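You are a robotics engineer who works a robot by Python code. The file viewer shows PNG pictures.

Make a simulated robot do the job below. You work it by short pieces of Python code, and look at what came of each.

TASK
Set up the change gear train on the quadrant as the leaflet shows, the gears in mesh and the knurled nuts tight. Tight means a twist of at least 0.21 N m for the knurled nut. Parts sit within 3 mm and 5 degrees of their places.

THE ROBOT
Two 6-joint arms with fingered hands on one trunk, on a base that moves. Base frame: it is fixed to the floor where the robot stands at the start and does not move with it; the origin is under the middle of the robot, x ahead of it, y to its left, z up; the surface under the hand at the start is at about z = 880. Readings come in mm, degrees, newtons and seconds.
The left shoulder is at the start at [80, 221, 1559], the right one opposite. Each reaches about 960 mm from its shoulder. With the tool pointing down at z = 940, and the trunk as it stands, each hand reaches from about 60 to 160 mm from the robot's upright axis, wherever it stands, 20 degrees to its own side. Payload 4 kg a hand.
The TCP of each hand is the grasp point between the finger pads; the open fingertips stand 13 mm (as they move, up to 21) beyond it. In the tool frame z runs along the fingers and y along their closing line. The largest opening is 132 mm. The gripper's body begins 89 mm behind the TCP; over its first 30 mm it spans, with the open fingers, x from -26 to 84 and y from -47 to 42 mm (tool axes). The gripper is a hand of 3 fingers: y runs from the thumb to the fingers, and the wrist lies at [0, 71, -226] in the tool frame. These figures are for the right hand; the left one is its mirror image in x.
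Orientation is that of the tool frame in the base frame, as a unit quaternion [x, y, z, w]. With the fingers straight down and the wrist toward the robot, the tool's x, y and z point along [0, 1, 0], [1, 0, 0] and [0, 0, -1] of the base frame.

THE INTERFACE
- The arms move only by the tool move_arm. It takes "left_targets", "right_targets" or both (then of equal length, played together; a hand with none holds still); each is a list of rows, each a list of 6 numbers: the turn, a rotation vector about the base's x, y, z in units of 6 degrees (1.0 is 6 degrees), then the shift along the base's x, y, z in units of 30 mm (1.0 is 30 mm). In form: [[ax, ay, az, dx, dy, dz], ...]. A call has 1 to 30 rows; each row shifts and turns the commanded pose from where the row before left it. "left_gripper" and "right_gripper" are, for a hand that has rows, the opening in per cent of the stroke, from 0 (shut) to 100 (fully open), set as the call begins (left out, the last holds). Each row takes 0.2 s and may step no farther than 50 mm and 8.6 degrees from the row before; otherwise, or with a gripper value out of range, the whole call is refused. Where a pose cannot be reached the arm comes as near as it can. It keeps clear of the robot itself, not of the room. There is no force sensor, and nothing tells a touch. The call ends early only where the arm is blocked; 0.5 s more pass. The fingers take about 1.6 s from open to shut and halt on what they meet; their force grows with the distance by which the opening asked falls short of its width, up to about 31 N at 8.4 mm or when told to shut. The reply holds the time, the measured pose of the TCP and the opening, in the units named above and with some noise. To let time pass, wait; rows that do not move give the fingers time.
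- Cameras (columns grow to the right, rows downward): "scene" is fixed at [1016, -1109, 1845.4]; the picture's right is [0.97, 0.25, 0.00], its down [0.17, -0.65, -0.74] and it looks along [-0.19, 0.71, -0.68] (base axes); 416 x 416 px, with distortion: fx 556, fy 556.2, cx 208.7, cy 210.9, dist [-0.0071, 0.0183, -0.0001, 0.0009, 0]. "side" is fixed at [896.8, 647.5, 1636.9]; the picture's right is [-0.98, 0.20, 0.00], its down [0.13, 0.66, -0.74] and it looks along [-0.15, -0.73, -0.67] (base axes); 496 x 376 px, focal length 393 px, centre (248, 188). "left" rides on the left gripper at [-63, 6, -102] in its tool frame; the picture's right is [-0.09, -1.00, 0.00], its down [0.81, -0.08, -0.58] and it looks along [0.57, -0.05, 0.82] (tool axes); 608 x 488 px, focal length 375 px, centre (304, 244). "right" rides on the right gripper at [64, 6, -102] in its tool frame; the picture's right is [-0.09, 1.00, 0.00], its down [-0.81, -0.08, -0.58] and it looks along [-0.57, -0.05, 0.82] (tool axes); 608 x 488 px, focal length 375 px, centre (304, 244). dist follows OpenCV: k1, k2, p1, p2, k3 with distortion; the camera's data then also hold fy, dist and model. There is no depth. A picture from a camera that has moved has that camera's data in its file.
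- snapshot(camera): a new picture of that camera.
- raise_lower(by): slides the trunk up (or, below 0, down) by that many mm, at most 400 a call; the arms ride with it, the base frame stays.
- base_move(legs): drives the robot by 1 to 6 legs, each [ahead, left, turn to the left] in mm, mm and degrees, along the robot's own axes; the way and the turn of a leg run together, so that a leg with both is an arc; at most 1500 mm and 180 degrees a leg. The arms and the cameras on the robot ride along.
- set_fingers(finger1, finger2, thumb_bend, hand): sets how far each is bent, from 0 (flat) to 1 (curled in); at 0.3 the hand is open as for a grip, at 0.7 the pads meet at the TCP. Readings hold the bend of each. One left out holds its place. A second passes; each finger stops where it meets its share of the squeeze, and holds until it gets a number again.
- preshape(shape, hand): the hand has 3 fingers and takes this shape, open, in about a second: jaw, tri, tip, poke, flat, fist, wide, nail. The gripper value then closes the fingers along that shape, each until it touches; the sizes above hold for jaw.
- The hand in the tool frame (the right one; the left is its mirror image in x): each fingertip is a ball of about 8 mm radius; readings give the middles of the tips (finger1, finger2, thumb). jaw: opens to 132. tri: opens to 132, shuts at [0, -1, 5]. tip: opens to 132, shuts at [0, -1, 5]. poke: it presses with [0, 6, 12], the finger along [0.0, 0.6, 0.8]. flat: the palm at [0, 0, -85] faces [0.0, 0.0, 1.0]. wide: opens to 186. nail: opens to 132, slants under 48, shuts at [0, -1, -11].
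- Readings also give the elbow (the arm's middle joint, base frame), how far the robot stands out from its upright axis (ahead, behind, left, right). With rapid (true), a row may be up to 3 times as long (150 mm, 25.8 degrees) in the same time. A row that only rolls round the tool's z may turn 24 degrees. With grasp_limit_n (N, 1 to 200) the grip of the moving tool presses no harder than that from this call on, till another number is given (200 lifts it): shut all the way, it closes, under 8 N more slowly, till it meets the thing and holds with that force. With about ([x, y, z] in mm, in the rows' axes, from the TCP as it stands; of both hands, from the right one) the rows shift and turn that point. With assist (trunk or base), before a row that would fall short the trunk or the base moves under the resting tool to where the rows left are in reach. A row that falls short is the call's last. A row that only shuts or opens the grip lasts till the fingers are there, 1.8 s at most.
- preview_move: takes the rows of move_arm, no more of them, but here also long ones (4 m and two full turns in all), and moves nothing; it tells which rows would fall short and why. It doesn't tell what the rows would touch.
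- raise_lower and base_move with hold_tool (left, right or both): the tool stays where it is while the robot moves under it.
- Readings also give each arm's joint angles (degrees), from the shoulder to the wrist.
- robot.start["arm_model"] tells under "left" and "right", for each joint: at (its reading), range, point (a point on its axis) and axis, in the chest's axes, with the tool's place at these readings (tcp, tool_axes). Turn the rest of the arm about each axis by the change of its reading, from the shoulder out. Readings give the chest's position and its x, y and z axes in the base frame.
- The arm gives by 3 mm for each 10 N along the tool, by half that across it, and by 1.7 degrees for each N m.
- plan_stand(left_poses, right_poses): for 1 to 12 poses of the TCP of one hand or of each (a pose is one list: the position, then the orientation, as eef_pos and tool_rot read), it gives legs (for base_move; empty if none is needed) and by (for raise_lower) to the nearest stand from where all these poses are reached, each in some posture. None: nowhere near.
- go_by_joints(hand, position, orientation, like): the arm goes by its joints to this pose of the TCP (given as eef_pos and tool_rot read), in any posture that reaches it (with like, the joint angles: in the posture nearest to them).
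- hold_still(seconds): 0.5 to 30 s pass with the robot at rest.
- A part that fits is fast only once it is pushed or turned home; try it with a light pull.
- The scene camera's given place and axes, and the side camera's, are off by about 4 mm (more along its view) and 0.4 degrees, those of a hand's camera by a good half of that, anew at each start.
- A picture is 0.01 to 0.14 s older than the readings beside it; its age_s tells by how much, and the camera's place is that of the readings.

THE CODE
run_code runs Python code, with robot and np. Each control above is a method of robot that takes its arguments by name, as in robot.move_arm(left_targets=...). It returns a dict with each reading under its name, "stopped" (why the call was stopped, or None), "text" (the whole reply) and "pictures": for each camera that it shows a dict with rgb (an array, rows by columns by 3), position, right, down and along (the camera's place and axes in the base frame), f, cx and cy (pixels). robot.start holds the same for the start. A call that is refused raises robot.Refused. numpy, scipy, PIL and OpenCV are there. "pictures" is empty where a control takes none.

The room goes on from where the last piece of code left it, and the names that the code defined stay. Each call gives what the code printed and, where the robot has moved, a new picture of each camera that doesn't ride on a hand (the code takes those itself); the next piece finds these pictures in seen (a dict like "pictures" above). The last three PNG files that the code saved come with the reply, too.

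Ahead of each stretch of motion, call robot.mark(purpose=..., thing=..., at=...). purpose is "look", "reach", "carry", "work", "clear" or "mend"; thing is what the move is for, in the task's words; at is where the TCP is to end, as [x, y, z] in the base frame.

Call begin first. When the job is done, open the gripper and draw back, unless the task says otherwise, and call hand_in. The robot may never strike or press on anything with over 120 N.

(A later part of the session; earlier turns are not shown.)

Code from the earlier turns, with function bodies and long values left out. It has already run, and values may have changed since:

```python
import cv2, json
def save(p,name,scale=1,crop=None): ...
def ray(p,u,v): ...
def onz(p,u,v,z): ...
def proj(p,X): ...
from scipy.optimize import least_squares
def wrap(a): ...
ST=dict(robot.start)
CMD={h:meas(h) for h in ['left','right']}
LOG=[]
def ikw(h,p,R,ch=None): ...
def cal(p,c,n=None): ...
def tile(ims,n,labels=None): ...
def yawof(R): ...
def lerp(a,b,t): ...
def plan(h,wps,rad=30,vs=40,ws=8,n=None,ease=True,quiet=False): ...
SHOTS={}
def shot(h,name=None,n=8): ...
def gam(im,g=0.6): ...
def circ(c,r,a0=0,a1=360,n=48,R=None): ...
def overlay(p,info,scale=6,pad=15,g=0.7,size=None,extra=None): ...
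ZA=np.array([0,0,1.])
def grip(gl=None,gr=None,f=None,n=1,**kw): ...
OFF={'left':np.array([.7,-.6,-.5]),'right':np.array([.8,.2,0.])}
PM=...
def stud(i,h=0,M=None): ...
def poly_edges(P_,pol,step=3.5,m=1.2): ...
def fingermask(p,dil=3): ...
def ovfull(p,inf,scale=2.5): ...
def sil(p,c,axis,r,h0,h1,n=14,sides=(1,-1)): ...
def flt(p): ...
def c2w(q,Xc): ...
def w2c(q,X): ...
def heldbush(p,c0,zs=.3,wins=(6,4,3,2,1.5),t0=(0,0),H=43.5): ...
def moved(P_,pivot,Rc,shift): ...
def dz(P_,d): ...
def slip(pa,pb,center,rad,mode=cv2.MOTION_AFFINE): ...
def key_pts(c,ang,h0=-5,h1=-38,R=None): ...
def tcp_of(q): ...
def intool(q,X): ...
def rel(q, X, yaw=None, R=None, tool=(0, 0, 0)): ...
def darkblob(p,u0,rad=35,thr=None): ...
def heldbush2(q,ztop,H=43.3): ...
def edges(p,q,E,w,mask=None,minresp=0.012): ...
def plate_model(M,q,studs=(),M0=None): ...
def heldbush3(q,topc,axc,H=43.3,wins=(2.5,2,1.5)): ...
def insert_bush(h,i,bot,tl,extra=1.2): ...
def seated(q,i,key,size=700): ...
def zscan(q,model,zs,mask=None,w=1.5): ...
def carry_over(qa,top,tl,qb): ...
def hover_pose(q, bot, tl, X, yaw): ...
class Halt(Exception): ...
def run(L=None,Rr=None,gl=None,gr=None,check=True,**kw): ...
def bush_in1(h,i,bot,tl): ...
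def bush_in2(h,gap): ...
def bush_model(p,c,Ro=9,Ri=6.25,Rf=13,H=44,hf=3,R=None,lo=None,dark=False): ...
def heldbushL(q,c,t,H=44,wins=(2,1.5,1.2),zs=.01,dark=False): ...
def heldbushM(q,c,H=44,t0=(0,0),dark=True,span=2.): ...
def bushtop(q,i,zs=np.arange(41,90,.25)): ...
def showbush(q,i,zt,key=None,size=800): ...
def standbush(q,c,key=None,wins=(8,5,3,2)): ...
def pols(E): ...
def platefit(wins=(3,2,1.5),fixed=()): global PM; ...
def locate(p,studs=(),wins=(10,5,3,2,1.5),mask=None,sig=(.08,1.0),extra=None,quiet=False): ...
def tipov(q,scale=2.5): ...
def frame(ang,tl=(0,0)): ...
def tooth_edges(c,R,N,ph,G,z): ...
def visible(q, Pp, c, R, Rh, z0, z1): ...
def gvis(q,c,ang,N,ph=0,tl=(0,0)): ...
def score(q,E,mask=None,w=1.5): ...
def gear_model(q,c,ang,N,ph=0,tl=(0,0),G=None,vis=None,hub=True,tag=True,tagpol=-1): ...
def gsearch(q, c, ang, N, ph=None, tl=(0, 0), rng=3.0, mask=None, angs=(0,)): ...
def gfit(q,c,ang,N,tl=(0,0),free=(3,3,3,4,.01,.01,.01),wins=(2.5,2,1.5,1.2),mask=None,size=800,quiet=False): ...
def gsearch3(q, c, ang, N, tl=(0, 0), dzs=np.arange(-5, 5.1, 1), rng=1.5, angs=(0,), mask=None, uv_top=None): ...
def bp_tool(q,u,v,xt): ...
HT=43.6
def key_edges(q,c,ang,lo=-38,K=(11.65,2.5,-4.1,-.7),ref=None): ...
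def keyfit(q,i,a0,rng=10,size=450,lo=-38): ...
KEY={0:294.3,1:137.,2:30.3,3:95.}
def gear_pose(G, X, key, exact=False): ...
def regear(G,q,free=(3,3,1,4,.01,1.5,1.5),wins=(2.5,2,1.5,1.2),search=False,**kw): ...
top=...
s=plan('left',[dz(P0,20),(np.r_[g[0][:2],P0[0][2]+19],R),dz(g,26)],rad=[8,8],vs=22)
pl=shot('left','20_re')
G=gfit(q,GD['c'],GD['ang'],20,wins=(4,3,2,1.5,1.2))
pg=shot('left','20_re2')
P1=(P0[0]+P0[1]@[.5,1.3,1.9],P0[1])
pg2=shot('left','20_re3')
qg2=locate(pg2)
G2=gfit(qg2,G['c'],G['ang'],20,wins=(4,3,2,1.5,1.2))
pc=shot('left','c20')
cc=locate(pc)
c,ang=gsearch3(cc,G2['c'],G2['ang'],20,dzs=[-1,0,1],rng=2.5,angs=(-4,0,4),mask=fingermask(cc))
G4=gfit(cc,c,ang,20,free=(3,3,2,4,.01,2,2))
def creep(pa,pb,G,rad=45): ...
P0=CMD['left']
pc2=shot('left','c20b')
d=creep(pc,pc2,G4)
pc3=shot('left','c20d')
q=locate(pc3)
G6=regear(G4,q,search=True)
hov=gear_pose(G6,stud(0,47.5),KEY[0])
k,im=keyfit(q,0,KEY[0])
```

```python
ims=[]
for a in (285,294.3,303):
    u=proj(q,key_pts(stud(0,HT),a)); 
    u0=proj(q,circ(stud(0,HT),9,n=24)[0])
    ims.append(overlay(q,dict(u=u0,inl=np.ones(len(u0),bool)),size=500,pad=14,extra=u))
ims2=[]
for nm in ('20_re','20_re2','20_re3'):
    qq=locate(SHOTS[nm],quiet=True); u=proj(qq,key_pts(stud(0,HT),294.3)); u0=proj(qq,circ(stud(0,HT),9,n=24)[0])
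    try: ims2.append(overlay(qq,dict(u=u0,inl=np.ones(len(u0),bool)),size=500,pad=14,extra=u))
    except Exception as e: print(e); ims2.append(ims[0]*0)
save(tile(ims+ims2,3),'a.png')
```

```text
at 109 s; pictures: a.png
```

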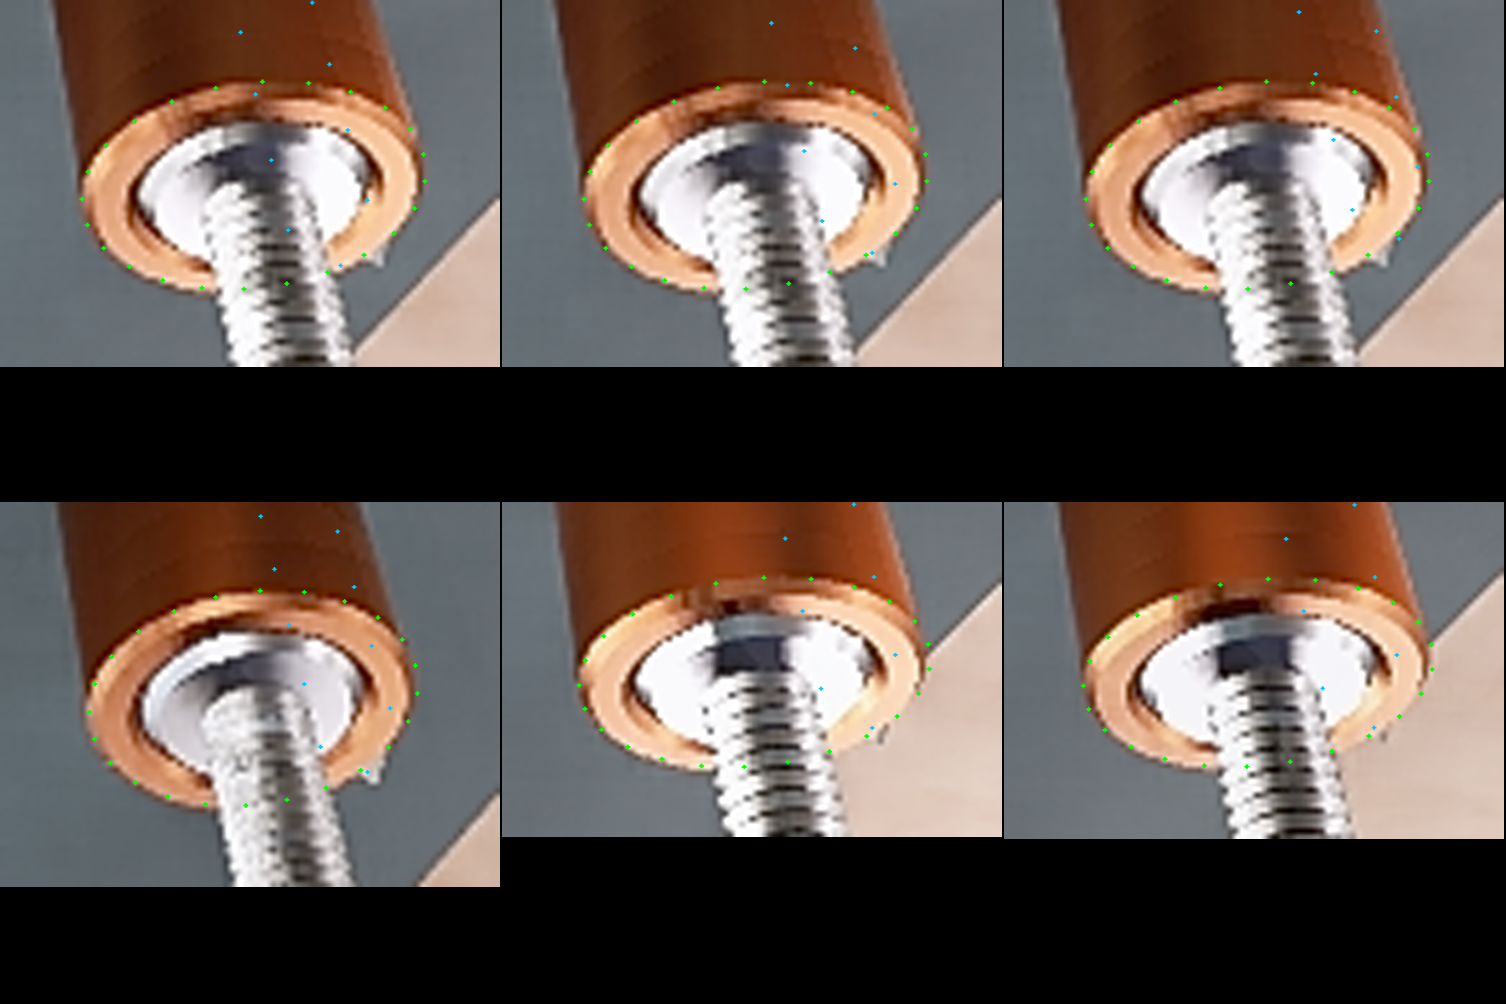

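```python
KEY[0]=295.
OFF['left']=np.array([1.6,-1.1,-.7])
hov=gear_pose(G6,stud(0,47.5),KEY[0]); top=dz(hov,23)
robot.mark(purpose='carry',thing='20-tooth gear',at=[float(x) for x in hov[0]])
u0=(np.r_[CMD['left'][0][:2],top[0][2]+3],CMD['left'][1])
s=plan('left',[u0,top,hov],rad=10,vs=12,ws=4)
run(s)
p=shot('left','20_h'); creep(pc3,p,G6); q=locate(p); G7=regear(G6,q,search=True)
print('off',G7['c']-stud(0,47.5))
save(G7['im'],'a.png'); save(gam(p['rgb']),'b.png',1.6)
```

```text
left rows 13 min margin 32.0 max joint step 4.2
t=111.9 left pos [ 685.6 -223.3  948.5] err [ 3.5  -1.21  5.94] roterr [-0.24 -0.34  0.25] open 0.1
creep px (array([  7.18, -13.18]), 0.8034859895706177, 0.402)
locate [ 0.07 -0.02  0.06  0.88 -0.29  0.96] inliers 154 of 156 rms 0.15 sd [0.15 0.15 0.1 ] tcp-cmd [ 2.66 -1.35  7.12]
gear 20 c [ 686.78 -221.29  952.08] key -63.8 ph -7.0 tilt [-0.62 -0.81] frac 0.05 rms 0.27 in tool [-2.95 -0.14 -2.39]
off [ 2.52 -0.37  9.98]
at 112 s; pictures: scene, side, a.png, b.png
```

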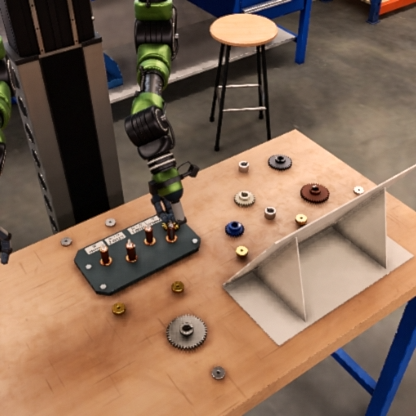

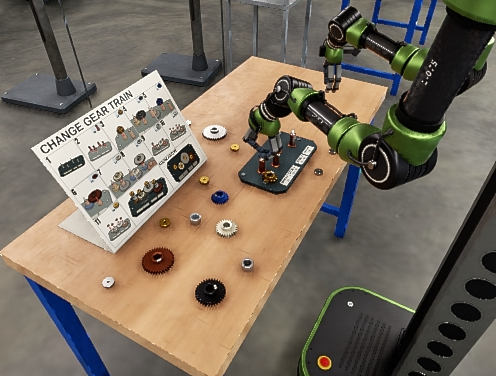

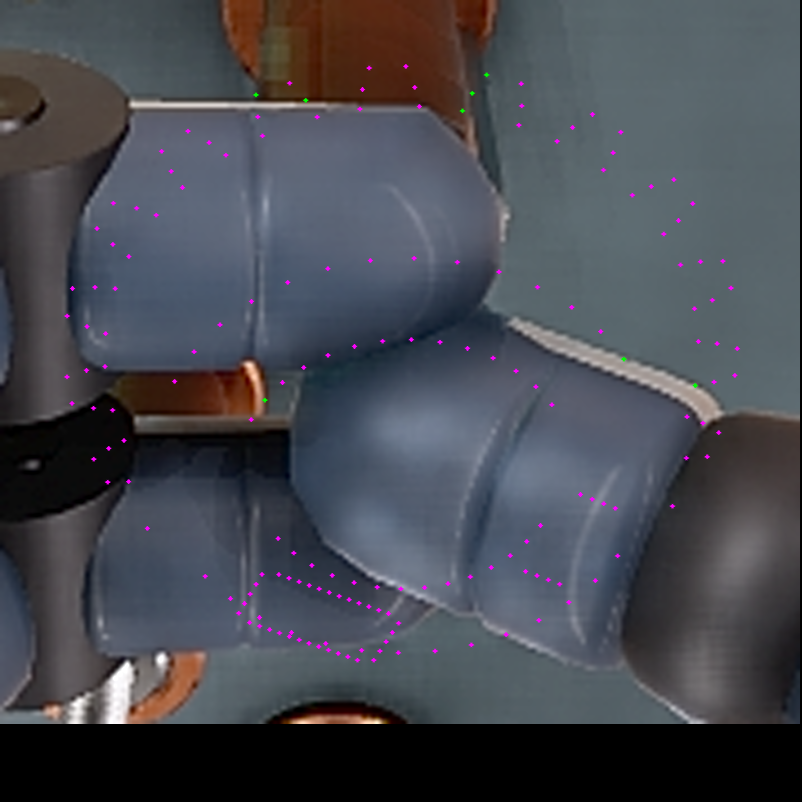

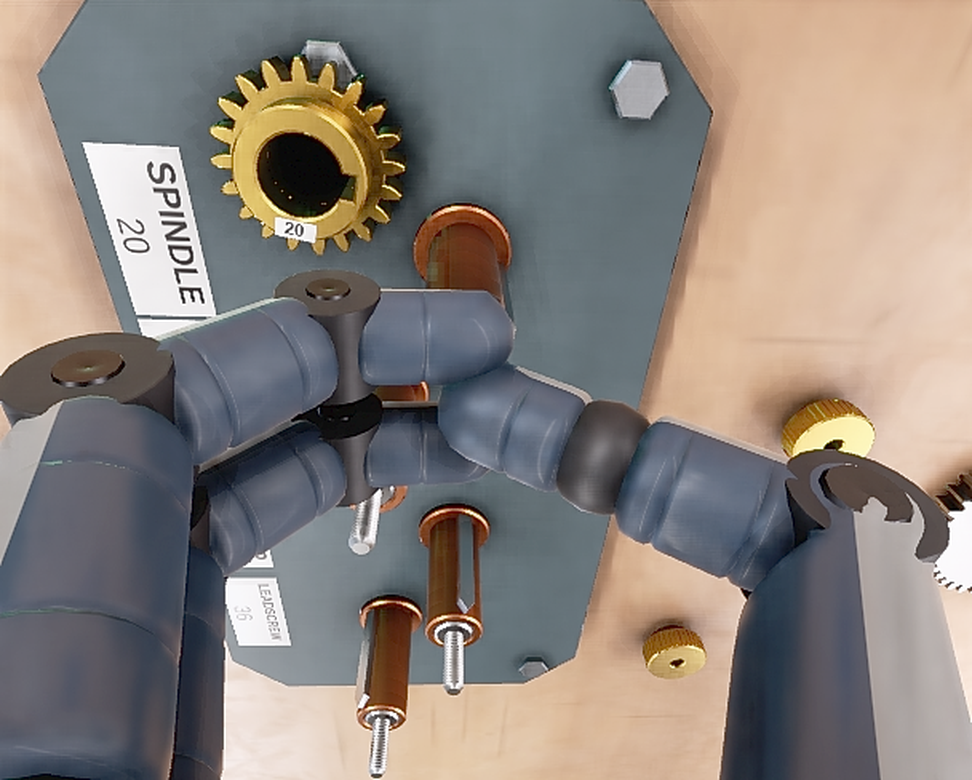

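```python
for st,cm in LOG[-34:]:
    t=st.get('left_fingertips'); 
    print(st['time_s'],np.round(st['left_eef_pos'],1),'cmdz',round(cm['left'][0][2],1),'op',st['left_opening'],t,st.get('left_bend'))
print(ST['text'])
```

```text
60.8 [1018.5  169.4  950.3] cmdz 952.4 op 41.2 [[-11.1, 28.9, 5.4], [11.9, 28.8, 5.3], [-0.1, -29.7, 3.5]] [0.57, 0.57, 0.57]
62.1 [1015.5  171.2  912.6] cmdz 914.7 op 41.2 [[-11.1, 28.9, 5.4], [11.9, 28.8, 5.3], [-0.1, -29.7, 3.5]] [0.57, 0.57, 0.57]
64.0 [1015.6  171.3  912.1] cmdz 914.7 op 8.9 [[-11.6, 8.4, 4.2], [12.1, 14.5, 5.0], [0.2, -11.8, 3.6]] [0.7, 0.66, 0.67]
68.5 [ 618.7 -306.9  997.3] cmdz 998.2 op 8.7 [[-11.6, 8.4, 4.2], [12.1, 14.5, 5.0], [0.2, -11.8, 3.6]] [0.7, 0.67, 0.67]
69.9 [ 618.3 -306.4  975.3] cmdz 976.6 op 7.2 [[-11.6, 6.8, 4.2], [11.7, 13.2, 5.4], [0.1, -11.5, 3.4]] [0.71, 0.67, 0.68]
71.2 [ 618.1 -305.6  967.2] cmdz 967.8 op 7.5 [[-12.2, 8.3, 4.9], [11.7, 13.2, 5.4], [0.1, -11.5, 3.4]] [0.7, 0.67, 0.67]
72.7 [ 617.5 -306.8  927.2] cmdz 927.6 op 8.6 [[-12.3, 6.6, 4.2], [11.7, 13.2, 5.4], [-0.4, -11.8, 2.6]] [0.71, 0.67, 0.67]
73.2 [ 618.  -305.6  925.8] cmdz 925.1 op 8.3 [[-12.3, 6.6, 4.2], [11.7, 13.2, 5.4], [-0.4, -11.8, 2.6]] [0.71, 0.67, 0.67]
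74.4 [ 617.8 -305.   923.4] cmdz 925.1 op 40.4 [[-11.1, 27.2, 5.4], [11.7, 27.6, 4.3], [-0.1, -28.2, 4.2]] [0.58, 0.58, 0.58]
78.6 [700.5   0.1 935.1] cmdz 935.2 op 40.1 [[-12.0, 27.1, 4.7], [11.7, 27.6, 4.3], [0.0, -28.4, 4.5]] [0.58, 0.58, 0.58]
80.2 [698.3  -0.9 893.3] cmdz 892.5 op 59.9 [[-12.2, 36.7, 5.7], [11.8, 37.1, 5.3], [0.3, -38.7, 4.1]] [0.52, 0.52, 0.51]
80.7 [698.8  -0.6 893.6] cmdz 890.5 op 59.7 [[-11.9, 38.4, 4.9], [12.1, 38.4, 4.1], [0.3, -38.7, 4.1]] [0.52, 0.52, 0.52]
81.6 [700.8  -1.  895. ] cmdz 890.5 op 53.6 [[-11.7, 34.2, 5.0], [12.0, 33.3, 5.0], [0.2, -37.7, 4.8]] [0.54, 0.55, 0.53]
82.9 [700.8  -0.7 895. ] cmdz 894.1 op 47.3 [[-11.9, 33.4, 4.2], [12.5, 20.9, 4.6], [0.2, -37.7, 4.8]] [0.55, 0.62, 0.53]
84.4 [702.3   6.5 894.2] cmdz 895.6 op 57.2 [[-12.1, 35.9, 5.0], [12.6, 37.9, 5.4], [0.2, -37.7, 4.8]] [0.53, 0.52, 0.53]
84.8 [702.3   6.4 894.7] cmdz 896.7 op 57.6 [[-12.0, 37.8, 4.7], [12.6, 37.0, 5.0], [0.3, -38.0, 4.2]] [0.52, 0.52, 0.53]
86.3 [703.4   4.8 897.2] cmdz 896.7 op 33.5 [[-13.0, 24.9, 5.0], [11.6, 23.4, 4.8], [-0.1, -20.9, 2.1]] [0.59, 0.61, 0.6]
87.6 [702.    5.7 900.4] cmdz 901.7 op 29.6 [[-11.9, 22.8, 5.4], [11.5, 19.1, 3.7], [-0.3, -20.6, 1.7]] [0.61, 0.64, 0.62]
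89.4 [702.6   5.9 911.3] cmdz 913.7 op 55.5 [[-11.7, 34.0, 5.4], [12.4, 35.0, 5.5], [-0.1, -37.4, 4.3]] [0.53, 0.53, 0.53]
90.3 [702.7   5.5 911.4] cmdz 913.7 op 131.1 [[-12.3, 72.8, 5.8], [11.6, 73.8, 6.5], [0.2, -73.5, 4.7]] [0.31, 0.31, 0.3]
92.4 [702.7   5.5 911.4] cmdz 913.7 op 39.4 [[-12.2, 28.2, -11.4], [12.3, 27.8, -10.4], [0.1, -27.8, -11.6]] [0.62, 0.62, 0.48]
93.7 [699.8   7.1 890.5] cmdz 891.8 op 36.4 [[-11.5, 26.3, -11.6], [12.1, 24.3, -11.0], [-0.6, -26.8, -12.0]] [0.64, 0.64, 0.48]
94.6 [700.3   8.5 887.6] cmdz 889.2 op 32.1 [[-12.6, 24.1, -10.2], [12.7, 24.5, -10.2], [0.1, -25.2, -12.0]] [0.65, 0.65, 0.48]
95.1 [700.5   8.4 887.1] cmdz 888.2 op 31.5 [[-12.6, 24.1, -10.2], [12.1, 24.0, -11.1], [0.1, -25.2, -12.0]] [0.64, 0.65, 0.48]
96.2 [701.5   8.7 886.7] cmdz 888.2 op 26.5 [[-11.6, 23.3, -9.5], [11.9, 17.9, -10.6], [0.2, -23.5, -12.1]] [0.65, 0.7, 0.48]
96.9 [702.1   8.4 889.2] cmdz 889.4 op 26.0 [[-11.6, 23.3, -9.5], [11.9, 17.9, -10.6], [-0.3, -21.9, -11.8]] [0.65, 0.7, 0.48]
97.8 [700.2   8.  891.7] cmdz 894.2 op 26.0 [[-11.6, 23.3, -9.5], [11.9, 17.9, -10.6], [-0.3, -21.9, -11.8]] [0.65, 0.7, 0.48]
101.5 [ 684.7 -225.1  949.4] cmdz 951.1 op 0.0 [[-11.7, 5.9, -11.4], [11.7, 5.0, -10.5], [0.2, -5.5, -12.2]] [0.75, 0.76, 0.61]
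104.3 [ 667.6 -180.3  915.7] cmdz 919.5 op 47.6 [[-11.7, 32.9, -10.8], [11.8, 32.4, -11.3], [0.5, -33.3, -12.4]] [0.59, 0.59, 0.48]
105.8 [ 670.8 -180.9  893.1] cmdz 894.2 op 47.6 [[-11.7, 32.9, -10.8], [11.8, 32.4, -11.3], [0.5, -33.3, -12.4]] [0.59, 0.59, 0.48]
106.4 [ 670.  -180.7  891.3] cmdz 892.3 op 47.6 [[-11.7, 32.9, -10.8], [11.8, 32.4, -11.3], [0.5, -33.3, -12.4]] [0.59, 0.59, 0.48]
107.6 [ 668.9 -180.7  892.7] cmdz 892.3 op 37.8 [[-12.6, 26.6, -10.5], [12.0, 26.4, -11.4], [-0.2, -27.5, -12.7]] [0.64, 0.64, 0.48]
108.9 [ 668.7 -178.9  905.8] cmdz 907.3 op 36.6 [[-12.2, 24.8, -11.1], [12.1, 25.1, -11.7], [0.3, -26.7, -12.7]] [0.64, 0.64, 0.48]
111.9 [ 685.6 -223.3  948.5] cmdz 942.6 op 0.1 [[-11.6, 3.3, -13.2], [12.4, 2.1, -11.5], [-1.0, -1.8, -17.1]] [0.77, 0.77, 0.61]
time_s: 111.9
left_eef_pos: [685.6, -223.3, 948.5]
left_tool_rot: [-0.407, 0.913, -0.02, 0.01]
left_opening: 0.1
left_shape: nail
left_bend: [0.77, 0.77, 0.61]
left_fingertips: [[-11.6, 3.3, -13.2], [12.4, 2.1, -11.5], [-1.0, -1.8, -17.1]]
left_joint angles: [-33.2, 2.7, 0.0, 86.5, -26.7, -54.5, -138.6]
left_elbow: [534.4, 159.5, 1216.2]
right_eef_pos: [393.6, -495.5, 1006.1]
right_tool_rot: [0.045, 0.999, 0.0, -0.002]
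right_opening: 41.6
right_shape: jaw
right_bend: [0.58, 0.58, 0.58]
right_fingertips: [[12.4, 28.1, 4.9], [-11.5, 28.0, 4.4], [0.6, -29.0, 3.9]]
right_joint angles: [19.1, -4.6, 0.0, 104.3, -23.7, -67.0, -142.5]
right_elbow: [233.9, -125.0, 1211.8]
left joints allow a turn about the tool's z of: [20.0, -120.0]
trunk travel left (down, up): [-840.0, 0.0]
robot x, y, heading: [309.0, 99.3, -41.3]
stands out: [557.0, 290.0, 320.0, 456.0]
chest position: [313.3, 99.2, 1587.7]
chest axes: [[0.7515, -0.6598, -0.0005], [0.6598, 0.7515, -0.0002], [0.0005, -0.0002, 1.0]]
at 112 s; pictures: none, as the robot has not moved
```

```python
for k in ['cA','waitA','A_s1','A_in','cD','D_s3','cC','C_s0','cB','B_s2','c20','c20a','c20b','20_re3']: print(k,SHOTS[k]['st']['time_s'],SHOTS[k]['hand'],SHOTS[k]['st'][SHOTS[k]['hand']+'_opening'])
print('G4 in tool',intool(G4['q'],G4['c']),G4['tl'],G4['c'],' G6',intool(G6['q'],G6['c']),G6['tl'])
ims=[gam(SHOTS[k]['rgb'][150:370,180:440]) for k in ['cA','waitA','A_s1','cD','D_s3','cC','C_s0','cB','B_s2']]
save(tile(ims,3),'a.png',1.8)
ims=[gam(SHOTS[k]['rgb'][140:340,170:450]) for k in ['20_re3','c20b','n20c','c20a']]+[gam(G4['q']['rgb'][140:340,170:450]),gam(SHOTS['nail40']['rgb'][140:340,170:450])]
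save(tile(ims,2),'b.png',2.5)
p=SHOTS['20_h']; q=locate(p)
c0=onz(q,192,108,893.6+20)-[0,0,20]; print(c0)
c,ang=gsearch3(q,c0,310,20,dzs=[0],rng=3,angs=range(-12,13,3))
G8=gfit(q,c,ang,20,free=(3,3,.01,4,.01,.01,.01)); save(G8['im'],'c.png')
```

```text
cA 20.1 left 8.5
waitA 23.4 left 8.3
A_s1 48.9 left 7.8
A_in 51.0 left 8.8
cD 20.1 right 11.2
D_s3 23.4 right 10.4
cC 35.6 right 7.5
C_s0 38.0 right 7.3
cB 64.0 left 8.9
B_s2 68.5 left 8.7
c20 107.6 left 37.8
c20a 96.9 left 26.0
c20b 108.9 left 36.6
20_re3 106.4 left 47.6
G4 in tool [-1.73  0.75 -1.18] [-0.13  0.13] [ 669.53 -179.46  893.57]  G6 [-2.05  1.1  -0.28] [0.85 1.97]
locate [ 0.07 -0.02  0.06  0.88 -0.29  0.96] inliers 154 of 156 rms 0.15 sd [0.15 0.15 0.1 ] tcp-cmd [ 2.66 -1.35  7.12]
[ 672.9  -180.62  893.6 ]
gear 20 c [ 670.72 -180.22  893.6 ] key 309.5 ph -7.0 tilt [ 0. -0.] frac 0.87 rms 0.31 in tool [-22.53  41.51  54.6 ]
at 112 s; pictures: a.png, b.png, c.png
```

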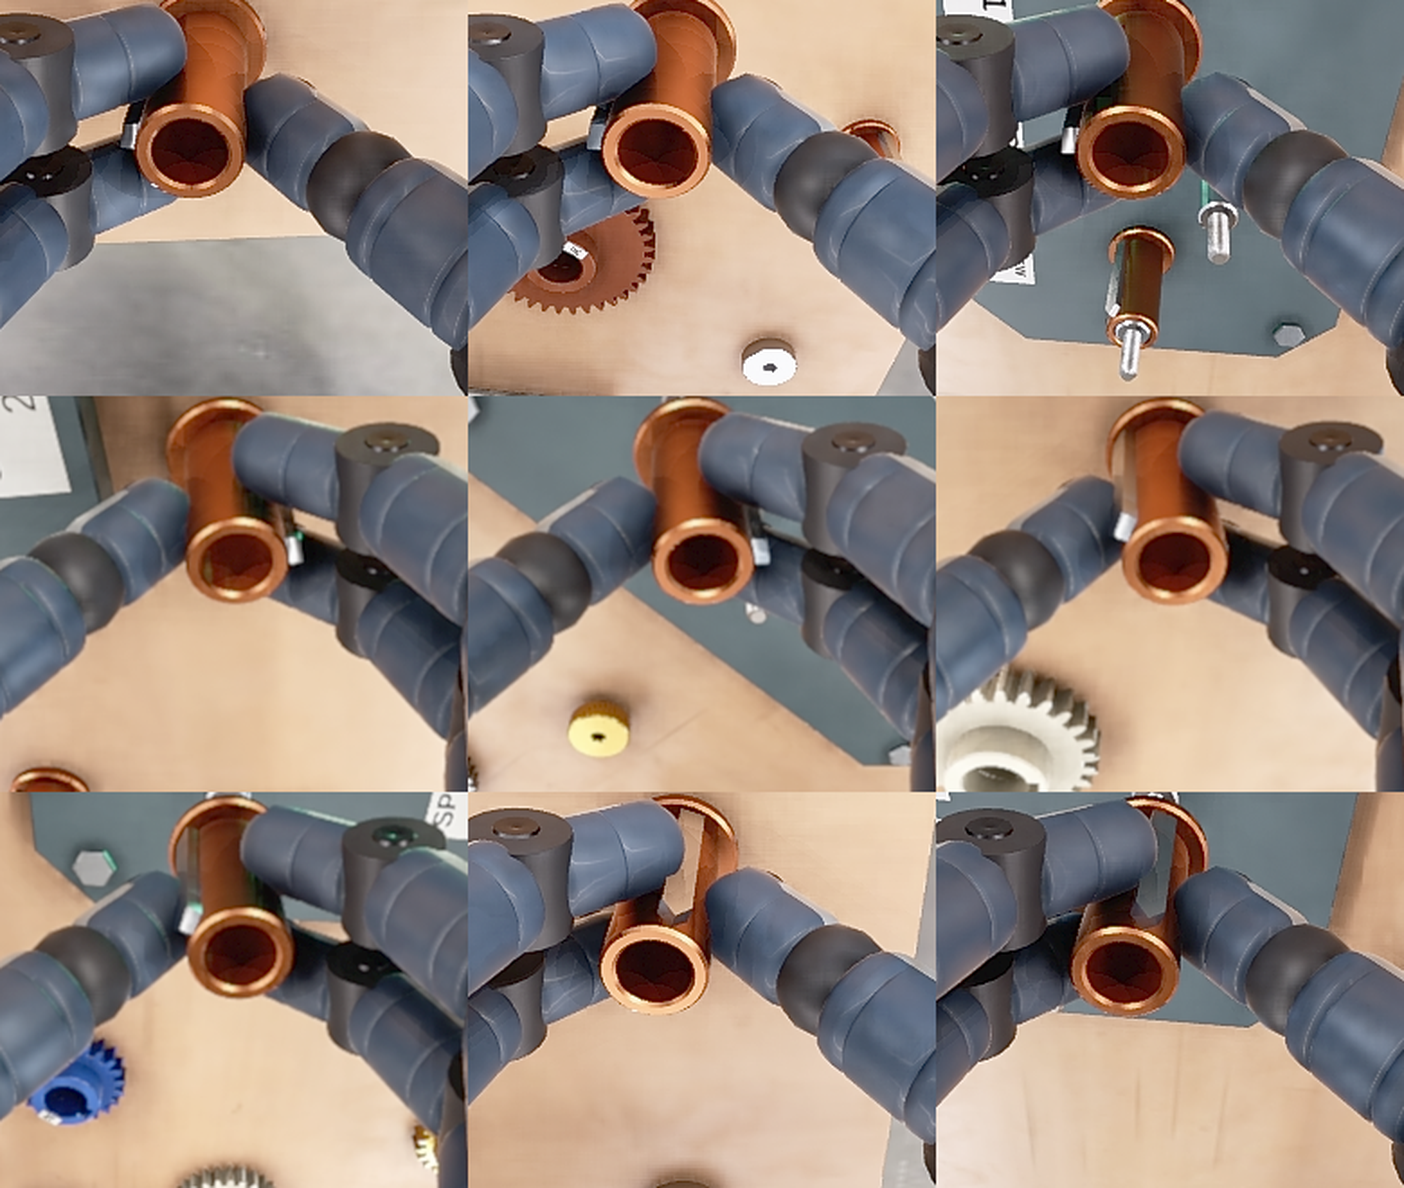

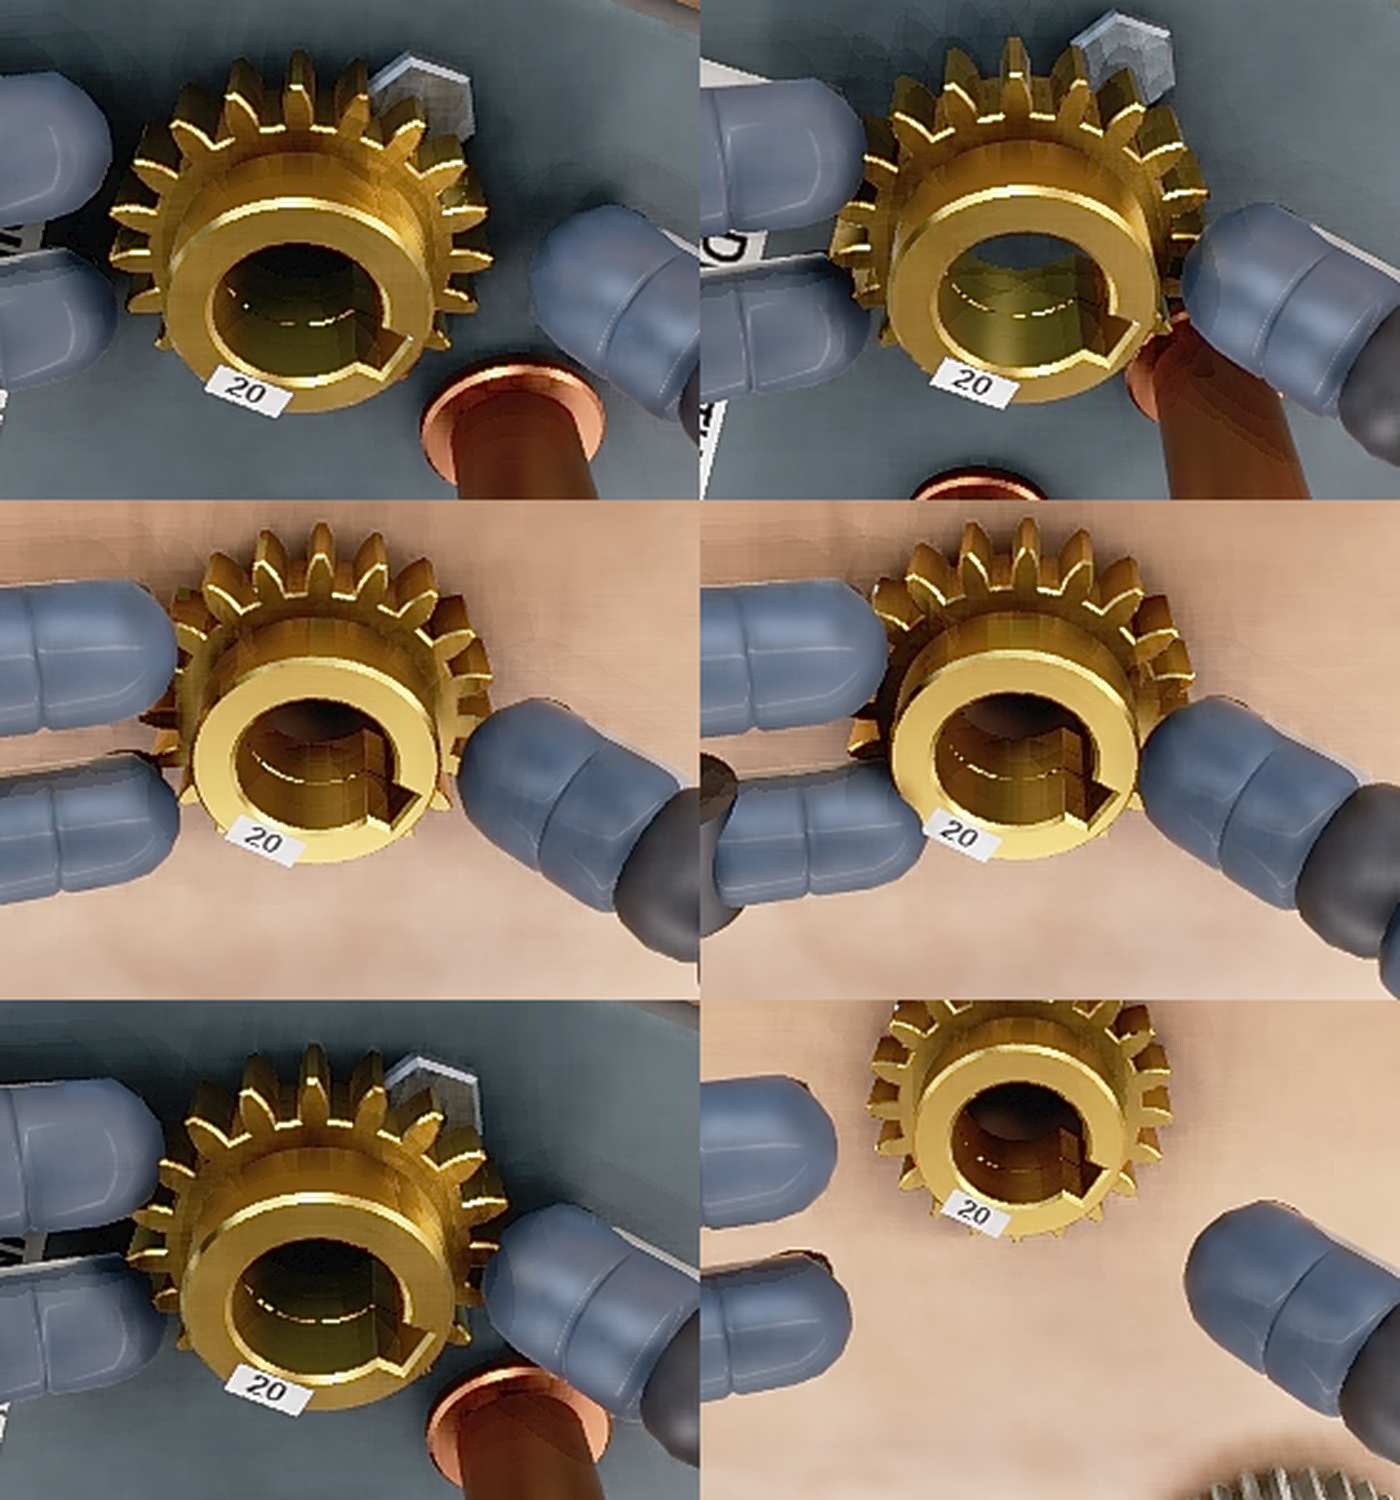

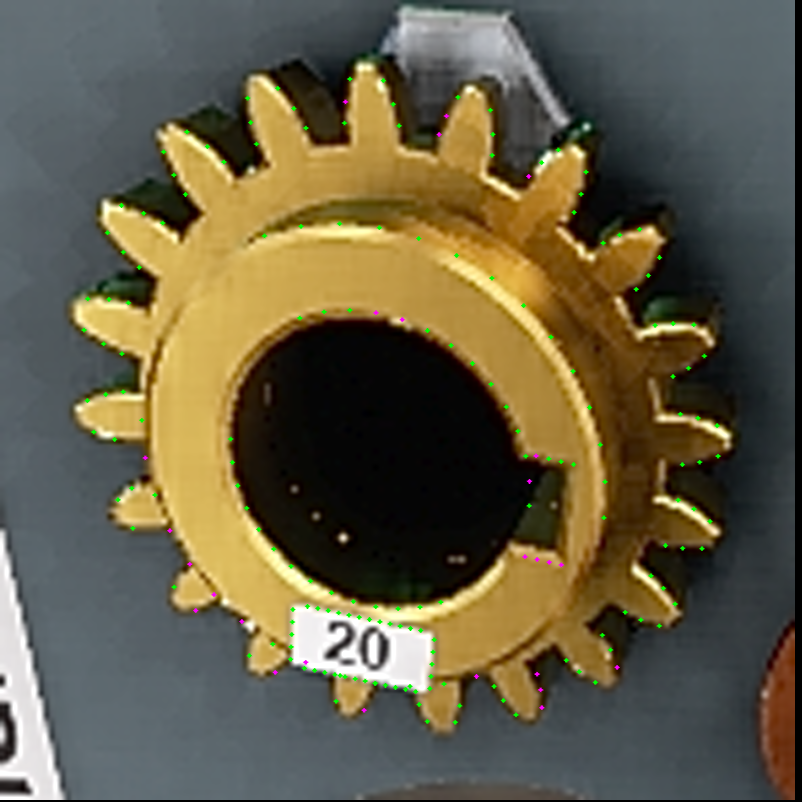

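```python
ims=[cv2.resize(gam(SHOTS[k]['rgb'],.5),None,fx=1.25,fy=1.25,interpolation=cv2.INTER_CUBIC) for k in ['nail_open','nail40','h20','n20']]
save(tile(ims,2),'a.png')
ks=['hA','hD','gA','hD2','waitA','D_s3','D_rel','hC','C_s0','C_rel','A_s1','A_rel','hB','B_s2','B_rel','gD']
save(tile([cv2.resize(gam(SHOTS[k]['rgb'],.7),None,fx=.62,fy=.62,interpolation=cv2.INTER_AREA) for k in ks],4,ks),'b.png')
```

```text
at 112 s; pictures: a.png, b.png
```

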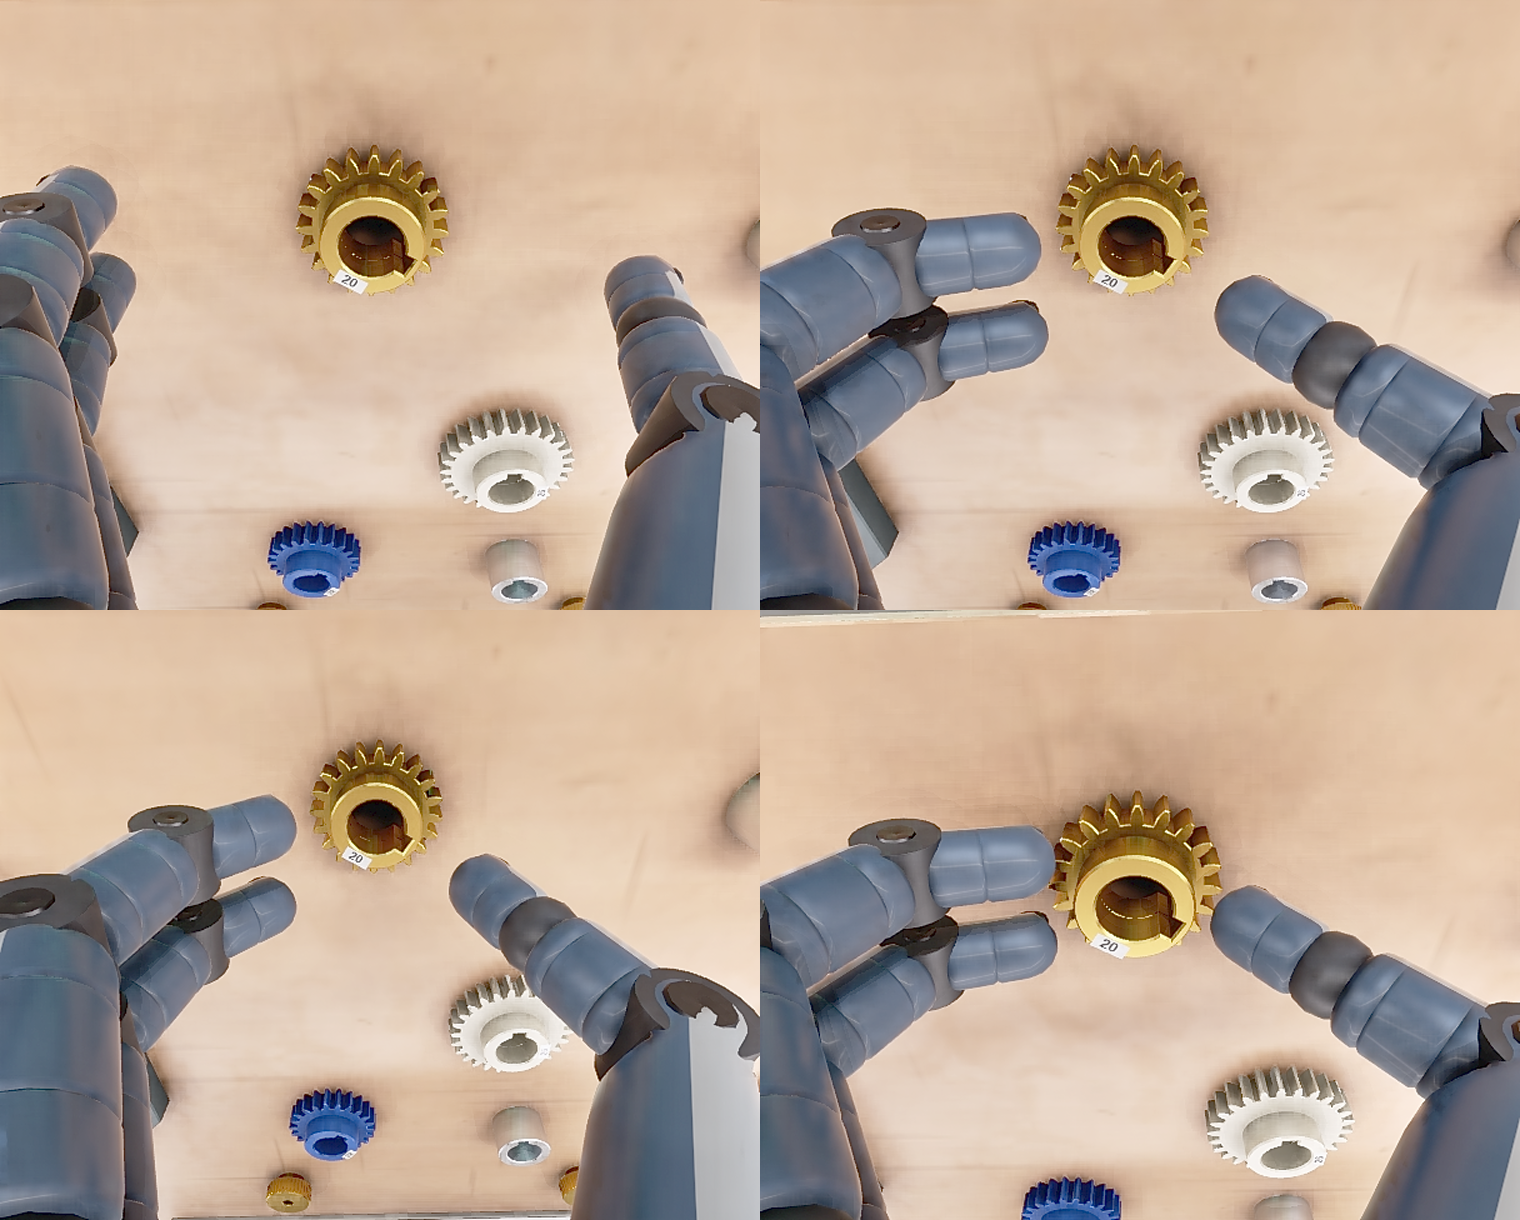

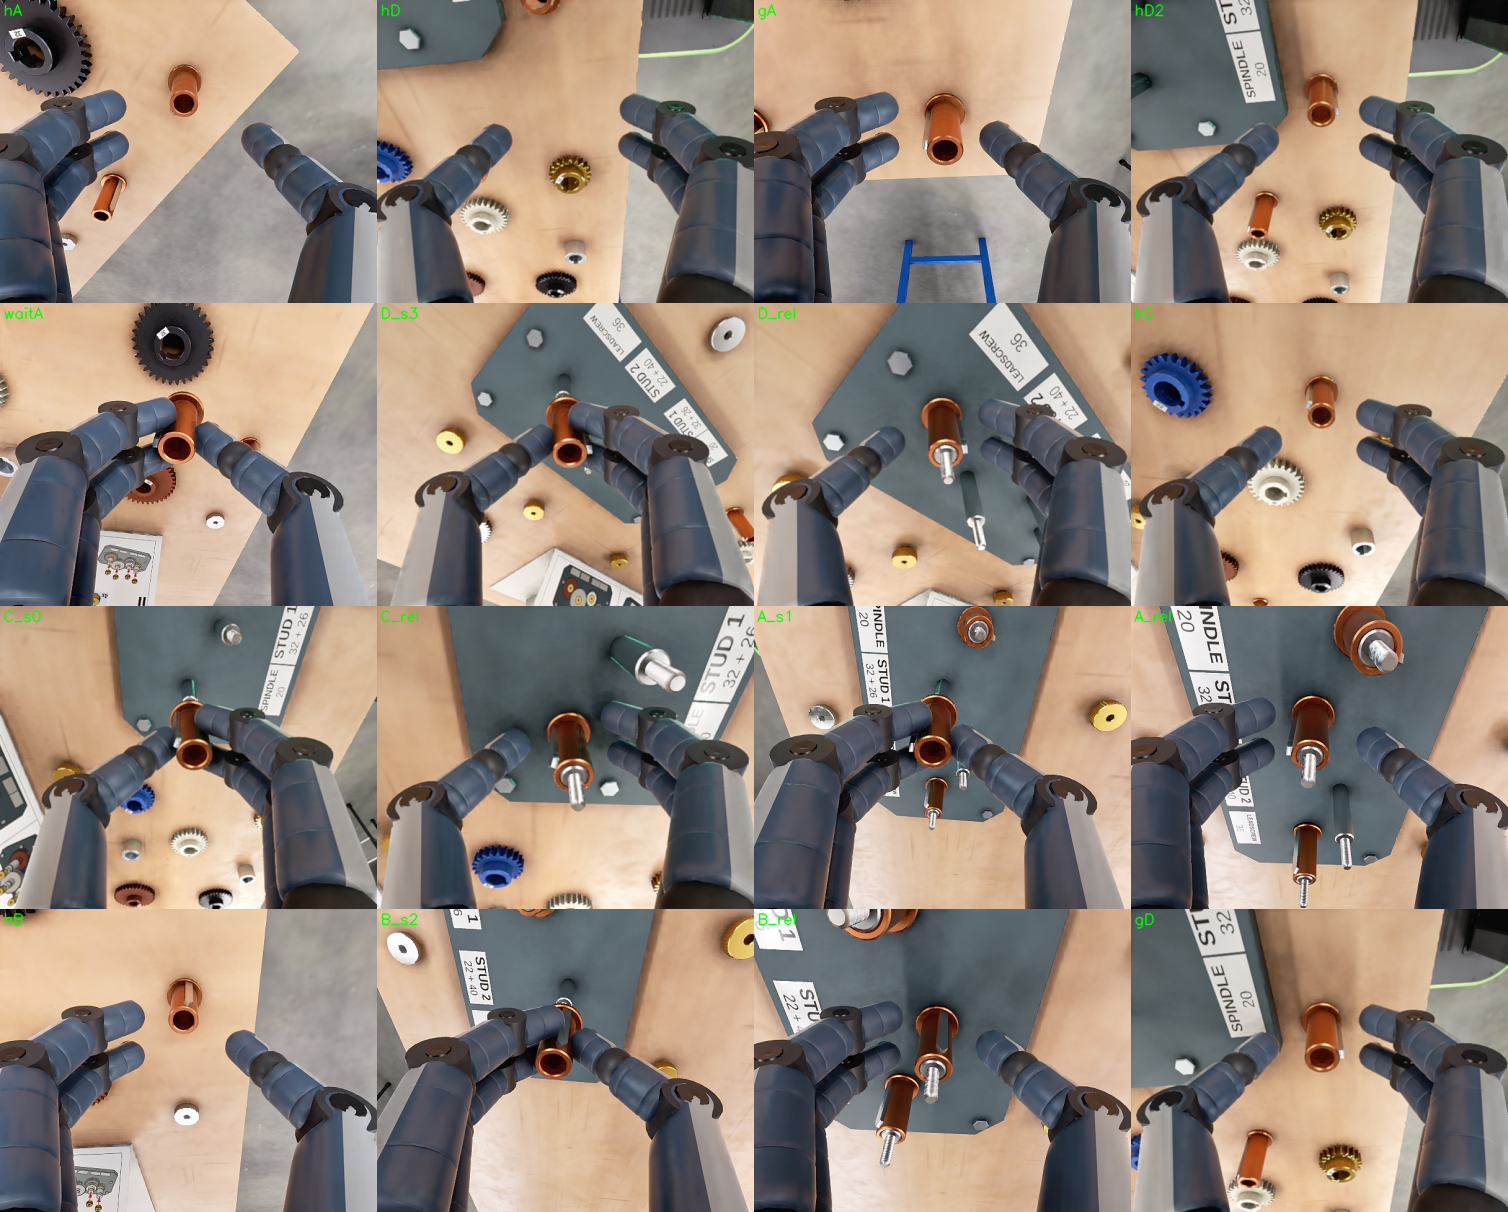

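```python
def onx(p,u,v,xt):
    q=cal(p,p['hand']); q['cmd']=p['cmd']; o,d=ray(q,u,v); R=p['cmd'][1]; o=intool(q,o); d=R.T@d; return o+d*(xt-o[0])/d[0]
for k,pp in (('h20',[(137.6,168,-21),(24,233,-22)]),('nail40',[(96,177.6,-21)]),('nail_open',[(18,165,-21)])):
    p=SHOTS[k]; print(k,p['st']['left_fingertips'],[np.round(onx(p,*a),1) for a in pp])
ims=[]
for k in ('h20','nail40','nail_open'):
    p=SHOTS[k]; q=cal(p,'left'); q['cmd']=p['cmd']; T=tcp_of(q); R=p['cmd'][1]
    for t in p['st']['left_fingertips']:
        X=T+R@np.array(t); u=proj(q,X); d=np.linalg.norm(X-q['position']); w=(X-q['position'])/d
        e1=np.cross(w,ZA); e1/=np.linalg.norm(e1); e2=np.cross(w,e1); a=np.linspace(0,2*np.pi,24,endpoint=False)
        uu=proj(q,X+8*(np.cos(a)[:,None]*e1+np.sin(a)[:,None]*e2))
        ims.append(overlay(q,dict(u=uu,inl=np.ones(24,bool)),size=420,pad=20,g=.45,extra=[u,proj(q,X-[0,0,8])]))
save(tile(ims,3),'a.png')
```

```text
h20 [[-12.0, 27.1, 4.7], [11.7, 27.6, 4.3], [0.0, -28.4, 4.5]] [array([-21. ,  43.6, -10.3]), array([-22. ,  51.8, -43. ])]
nail40 [[-12.2, 28.2, -11.4], [12.3, 27.8, -10.4], [0.1, -27.8, -11.6]] [array([-21. ,  50.1, -18.2])]
nail_open [[-12.3, 72.8, 5.8], [11.6, 73.8, 6.5], [0.2, -73.5, 4.7]] [array([-21. ,  69.6, -15.3])]
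at 112 s; pictures: a.png
```

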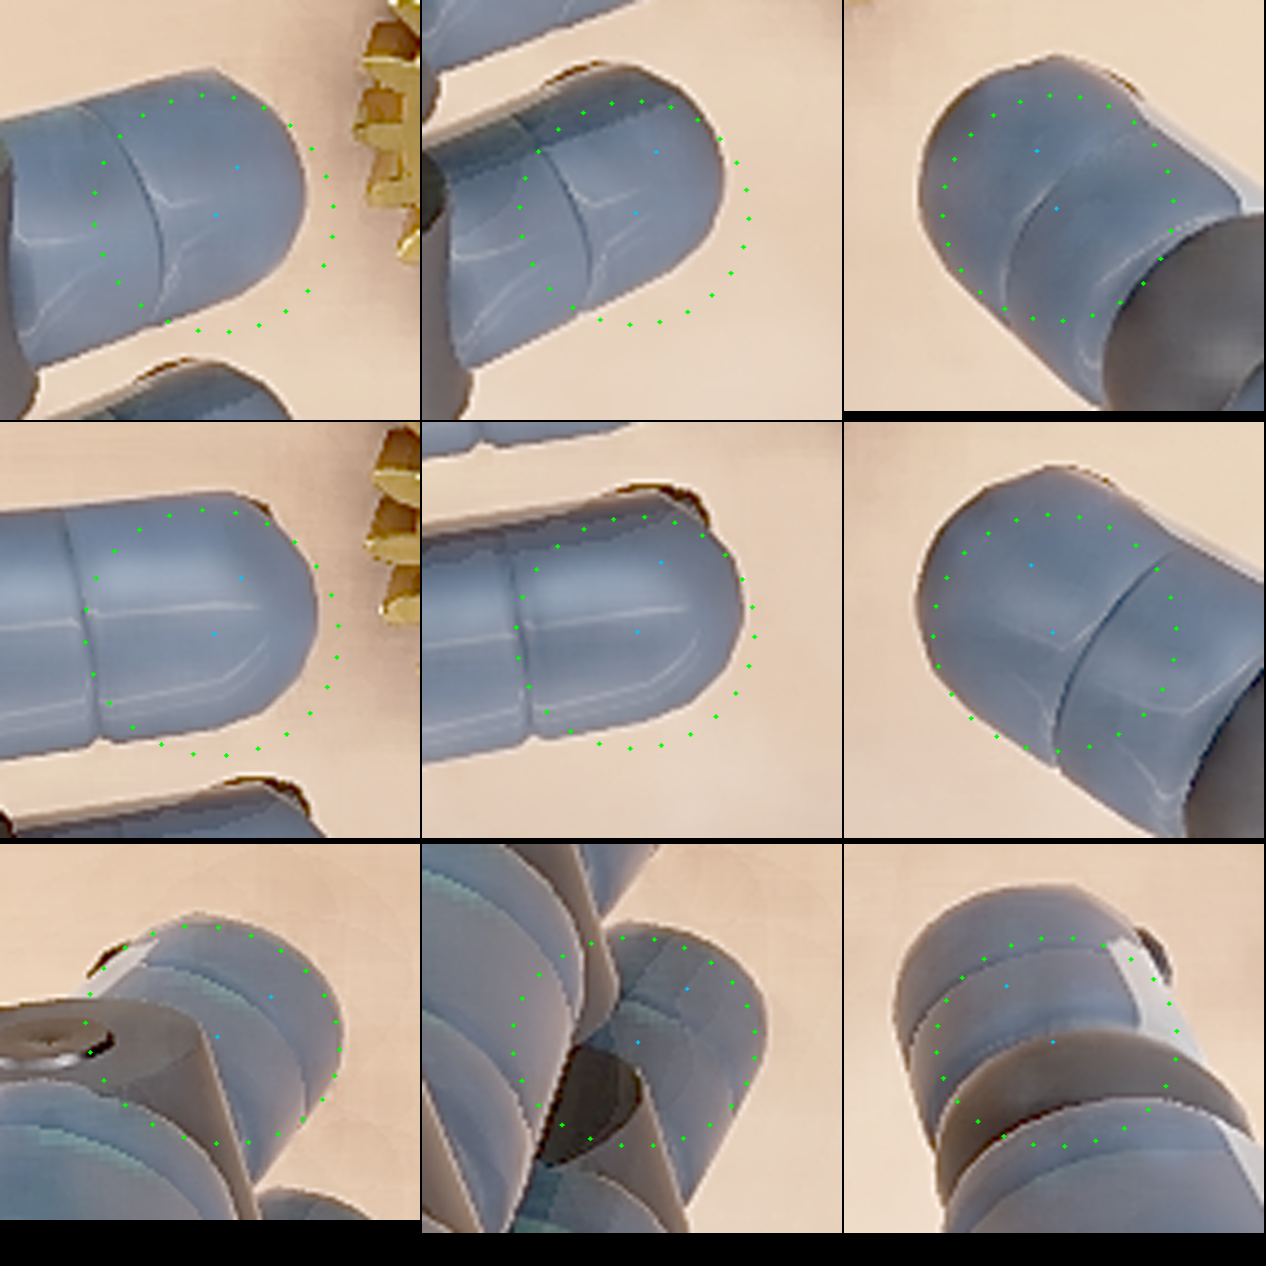

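```python
for k in ['20_re','20_re2','20_re3','c20','c20b','c20d','20_h']:
    p=SHOTS[k]; qq=locate(p,quiet=True); print(k,'cmd',p['cmd'][0],'cam tcp',tcp_of(qq),'read',p['st']['left_eef_pos'],'rot',qq['n'][:3])
for nm in ['G1','G2','G3','G4','G5']:
    G=globals().get(nm)
    if isinstance(G,dict): print(nm,G['q']['st']['time_s'],G['c'],intool(G['q'],G['c']),G['tl'],G['q']['st']['left_fingertips'])
def circum(t):
    t=np.array(t)[:,:2]; r=np.array([8,8,9.]); s=least_squares(lambda x:np.linalg.norm(t-x[:2],axis=1)-r-x[2],[0,0,15]); return np.round(s.x,1)
for k in ['c20','c20b','c20a','cA','cB','cC','cD']:
    p=SHOTS[k]; print(k,circum(p['st'][p['hand']+'_fingertips']))
```

```text
20_re cmd [ 668.14 -180.19  919.51] cam tcp [ 668.73 -181.53  917.36] read [667.6, -180.3, 915.7] rot [ 0.    0.02 -0.  ]
20_re2 cmd [ 669.09 -179.9   894.25] cam tcp [ 671.27 -181.01  893.45] read [670.8, -180.9, 893.1] rot [-0.01  0.05 -0.03]
20_re3 cmd [ 667.7  -179.81  892.35] cam tcp [ 670.44 -181.18  892.86] read [670.0, -180.7, 891.3] rot [0.05 0.05 0.02]
c20 cmd [ 667.7  -179.81  892.35] cam tcp [ 669.49 -181.34  892.38] read [668.9, -180.7, 892.7] rot [-0.    0.12 -0.04]
c20b cmd [ 667.7  -179.81  907.35] cam tcp [ 669.09 -180.83  906.14] read [668.7, -178.9, 905.8] rot [-0.04  0.06 -0.01]
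c20d cmd [ 667.7  -179.81  907.35] cam tcp [ 669.09 -180.83  906.14] read [668.7, -178.9, 905.8] rot [-0.04  0.06 -0.01]
20_h cmd [ 682.1  -222.09  942.56] cam tcp [ 684.77 -223.45  949.69] read [685.6, -223.3, 948.5] rot [ 0.07 -0.02  0.06]
G1 105.8 [ 668.06 -179.49  893.58] [-0.02  3.54 -0.13] [-0.  0.] [[-11.7, 32.9, -10.8], [11.8, 32.4, -11.3], [0.5, -33.3, -12.4]]
G2 106.4 [ 668.09 -179.45  893.58] [-0.57  2.86 -0.72] [-0.  0.] [[-11.7, 32.9, -10.8], [11.8, 32.4, -11.3], [0.5, -33.3, -12.4]]
G3 95.1 [700.01   5.19 878.72] [-0.4   1.25  8.38] [-0. -0.] [[-12.6, 24.1, -10.2], [12.1, 24.0, -11.1], [0.1, -25.2, -12.0]]
G4 107.6 [ 669.53 -179.46  893.57] [-1.73  0.75 -1.18] [-0.13  0.13] [[-12.6, 26.6, -10.5], [12.0, 26.4, -11.4], [-0.2, -27.5, -12.7]]
G5 96.9 [699.19   8.12 879.21] [-1.05  1.62  8.49] [-0.78 -0.25] [[-11.6, 23.3, -9.5], [11.9, 17.9, -10.6], [-0.3, -21.9, -11.8]]
c20 [-0.5  1.4 19.9]
c20b [ 0.2  1.1 18.8]
c20a [-4.2  1.7 14.9]
cA [-0.6  4.   7.6]
cB [2.2 3.7 6.6]
cC [0.3 3.2 6.3]
cD [-0.1  2.3  6.5]
at 112 s; pictures: none, as the robot has not moved
```

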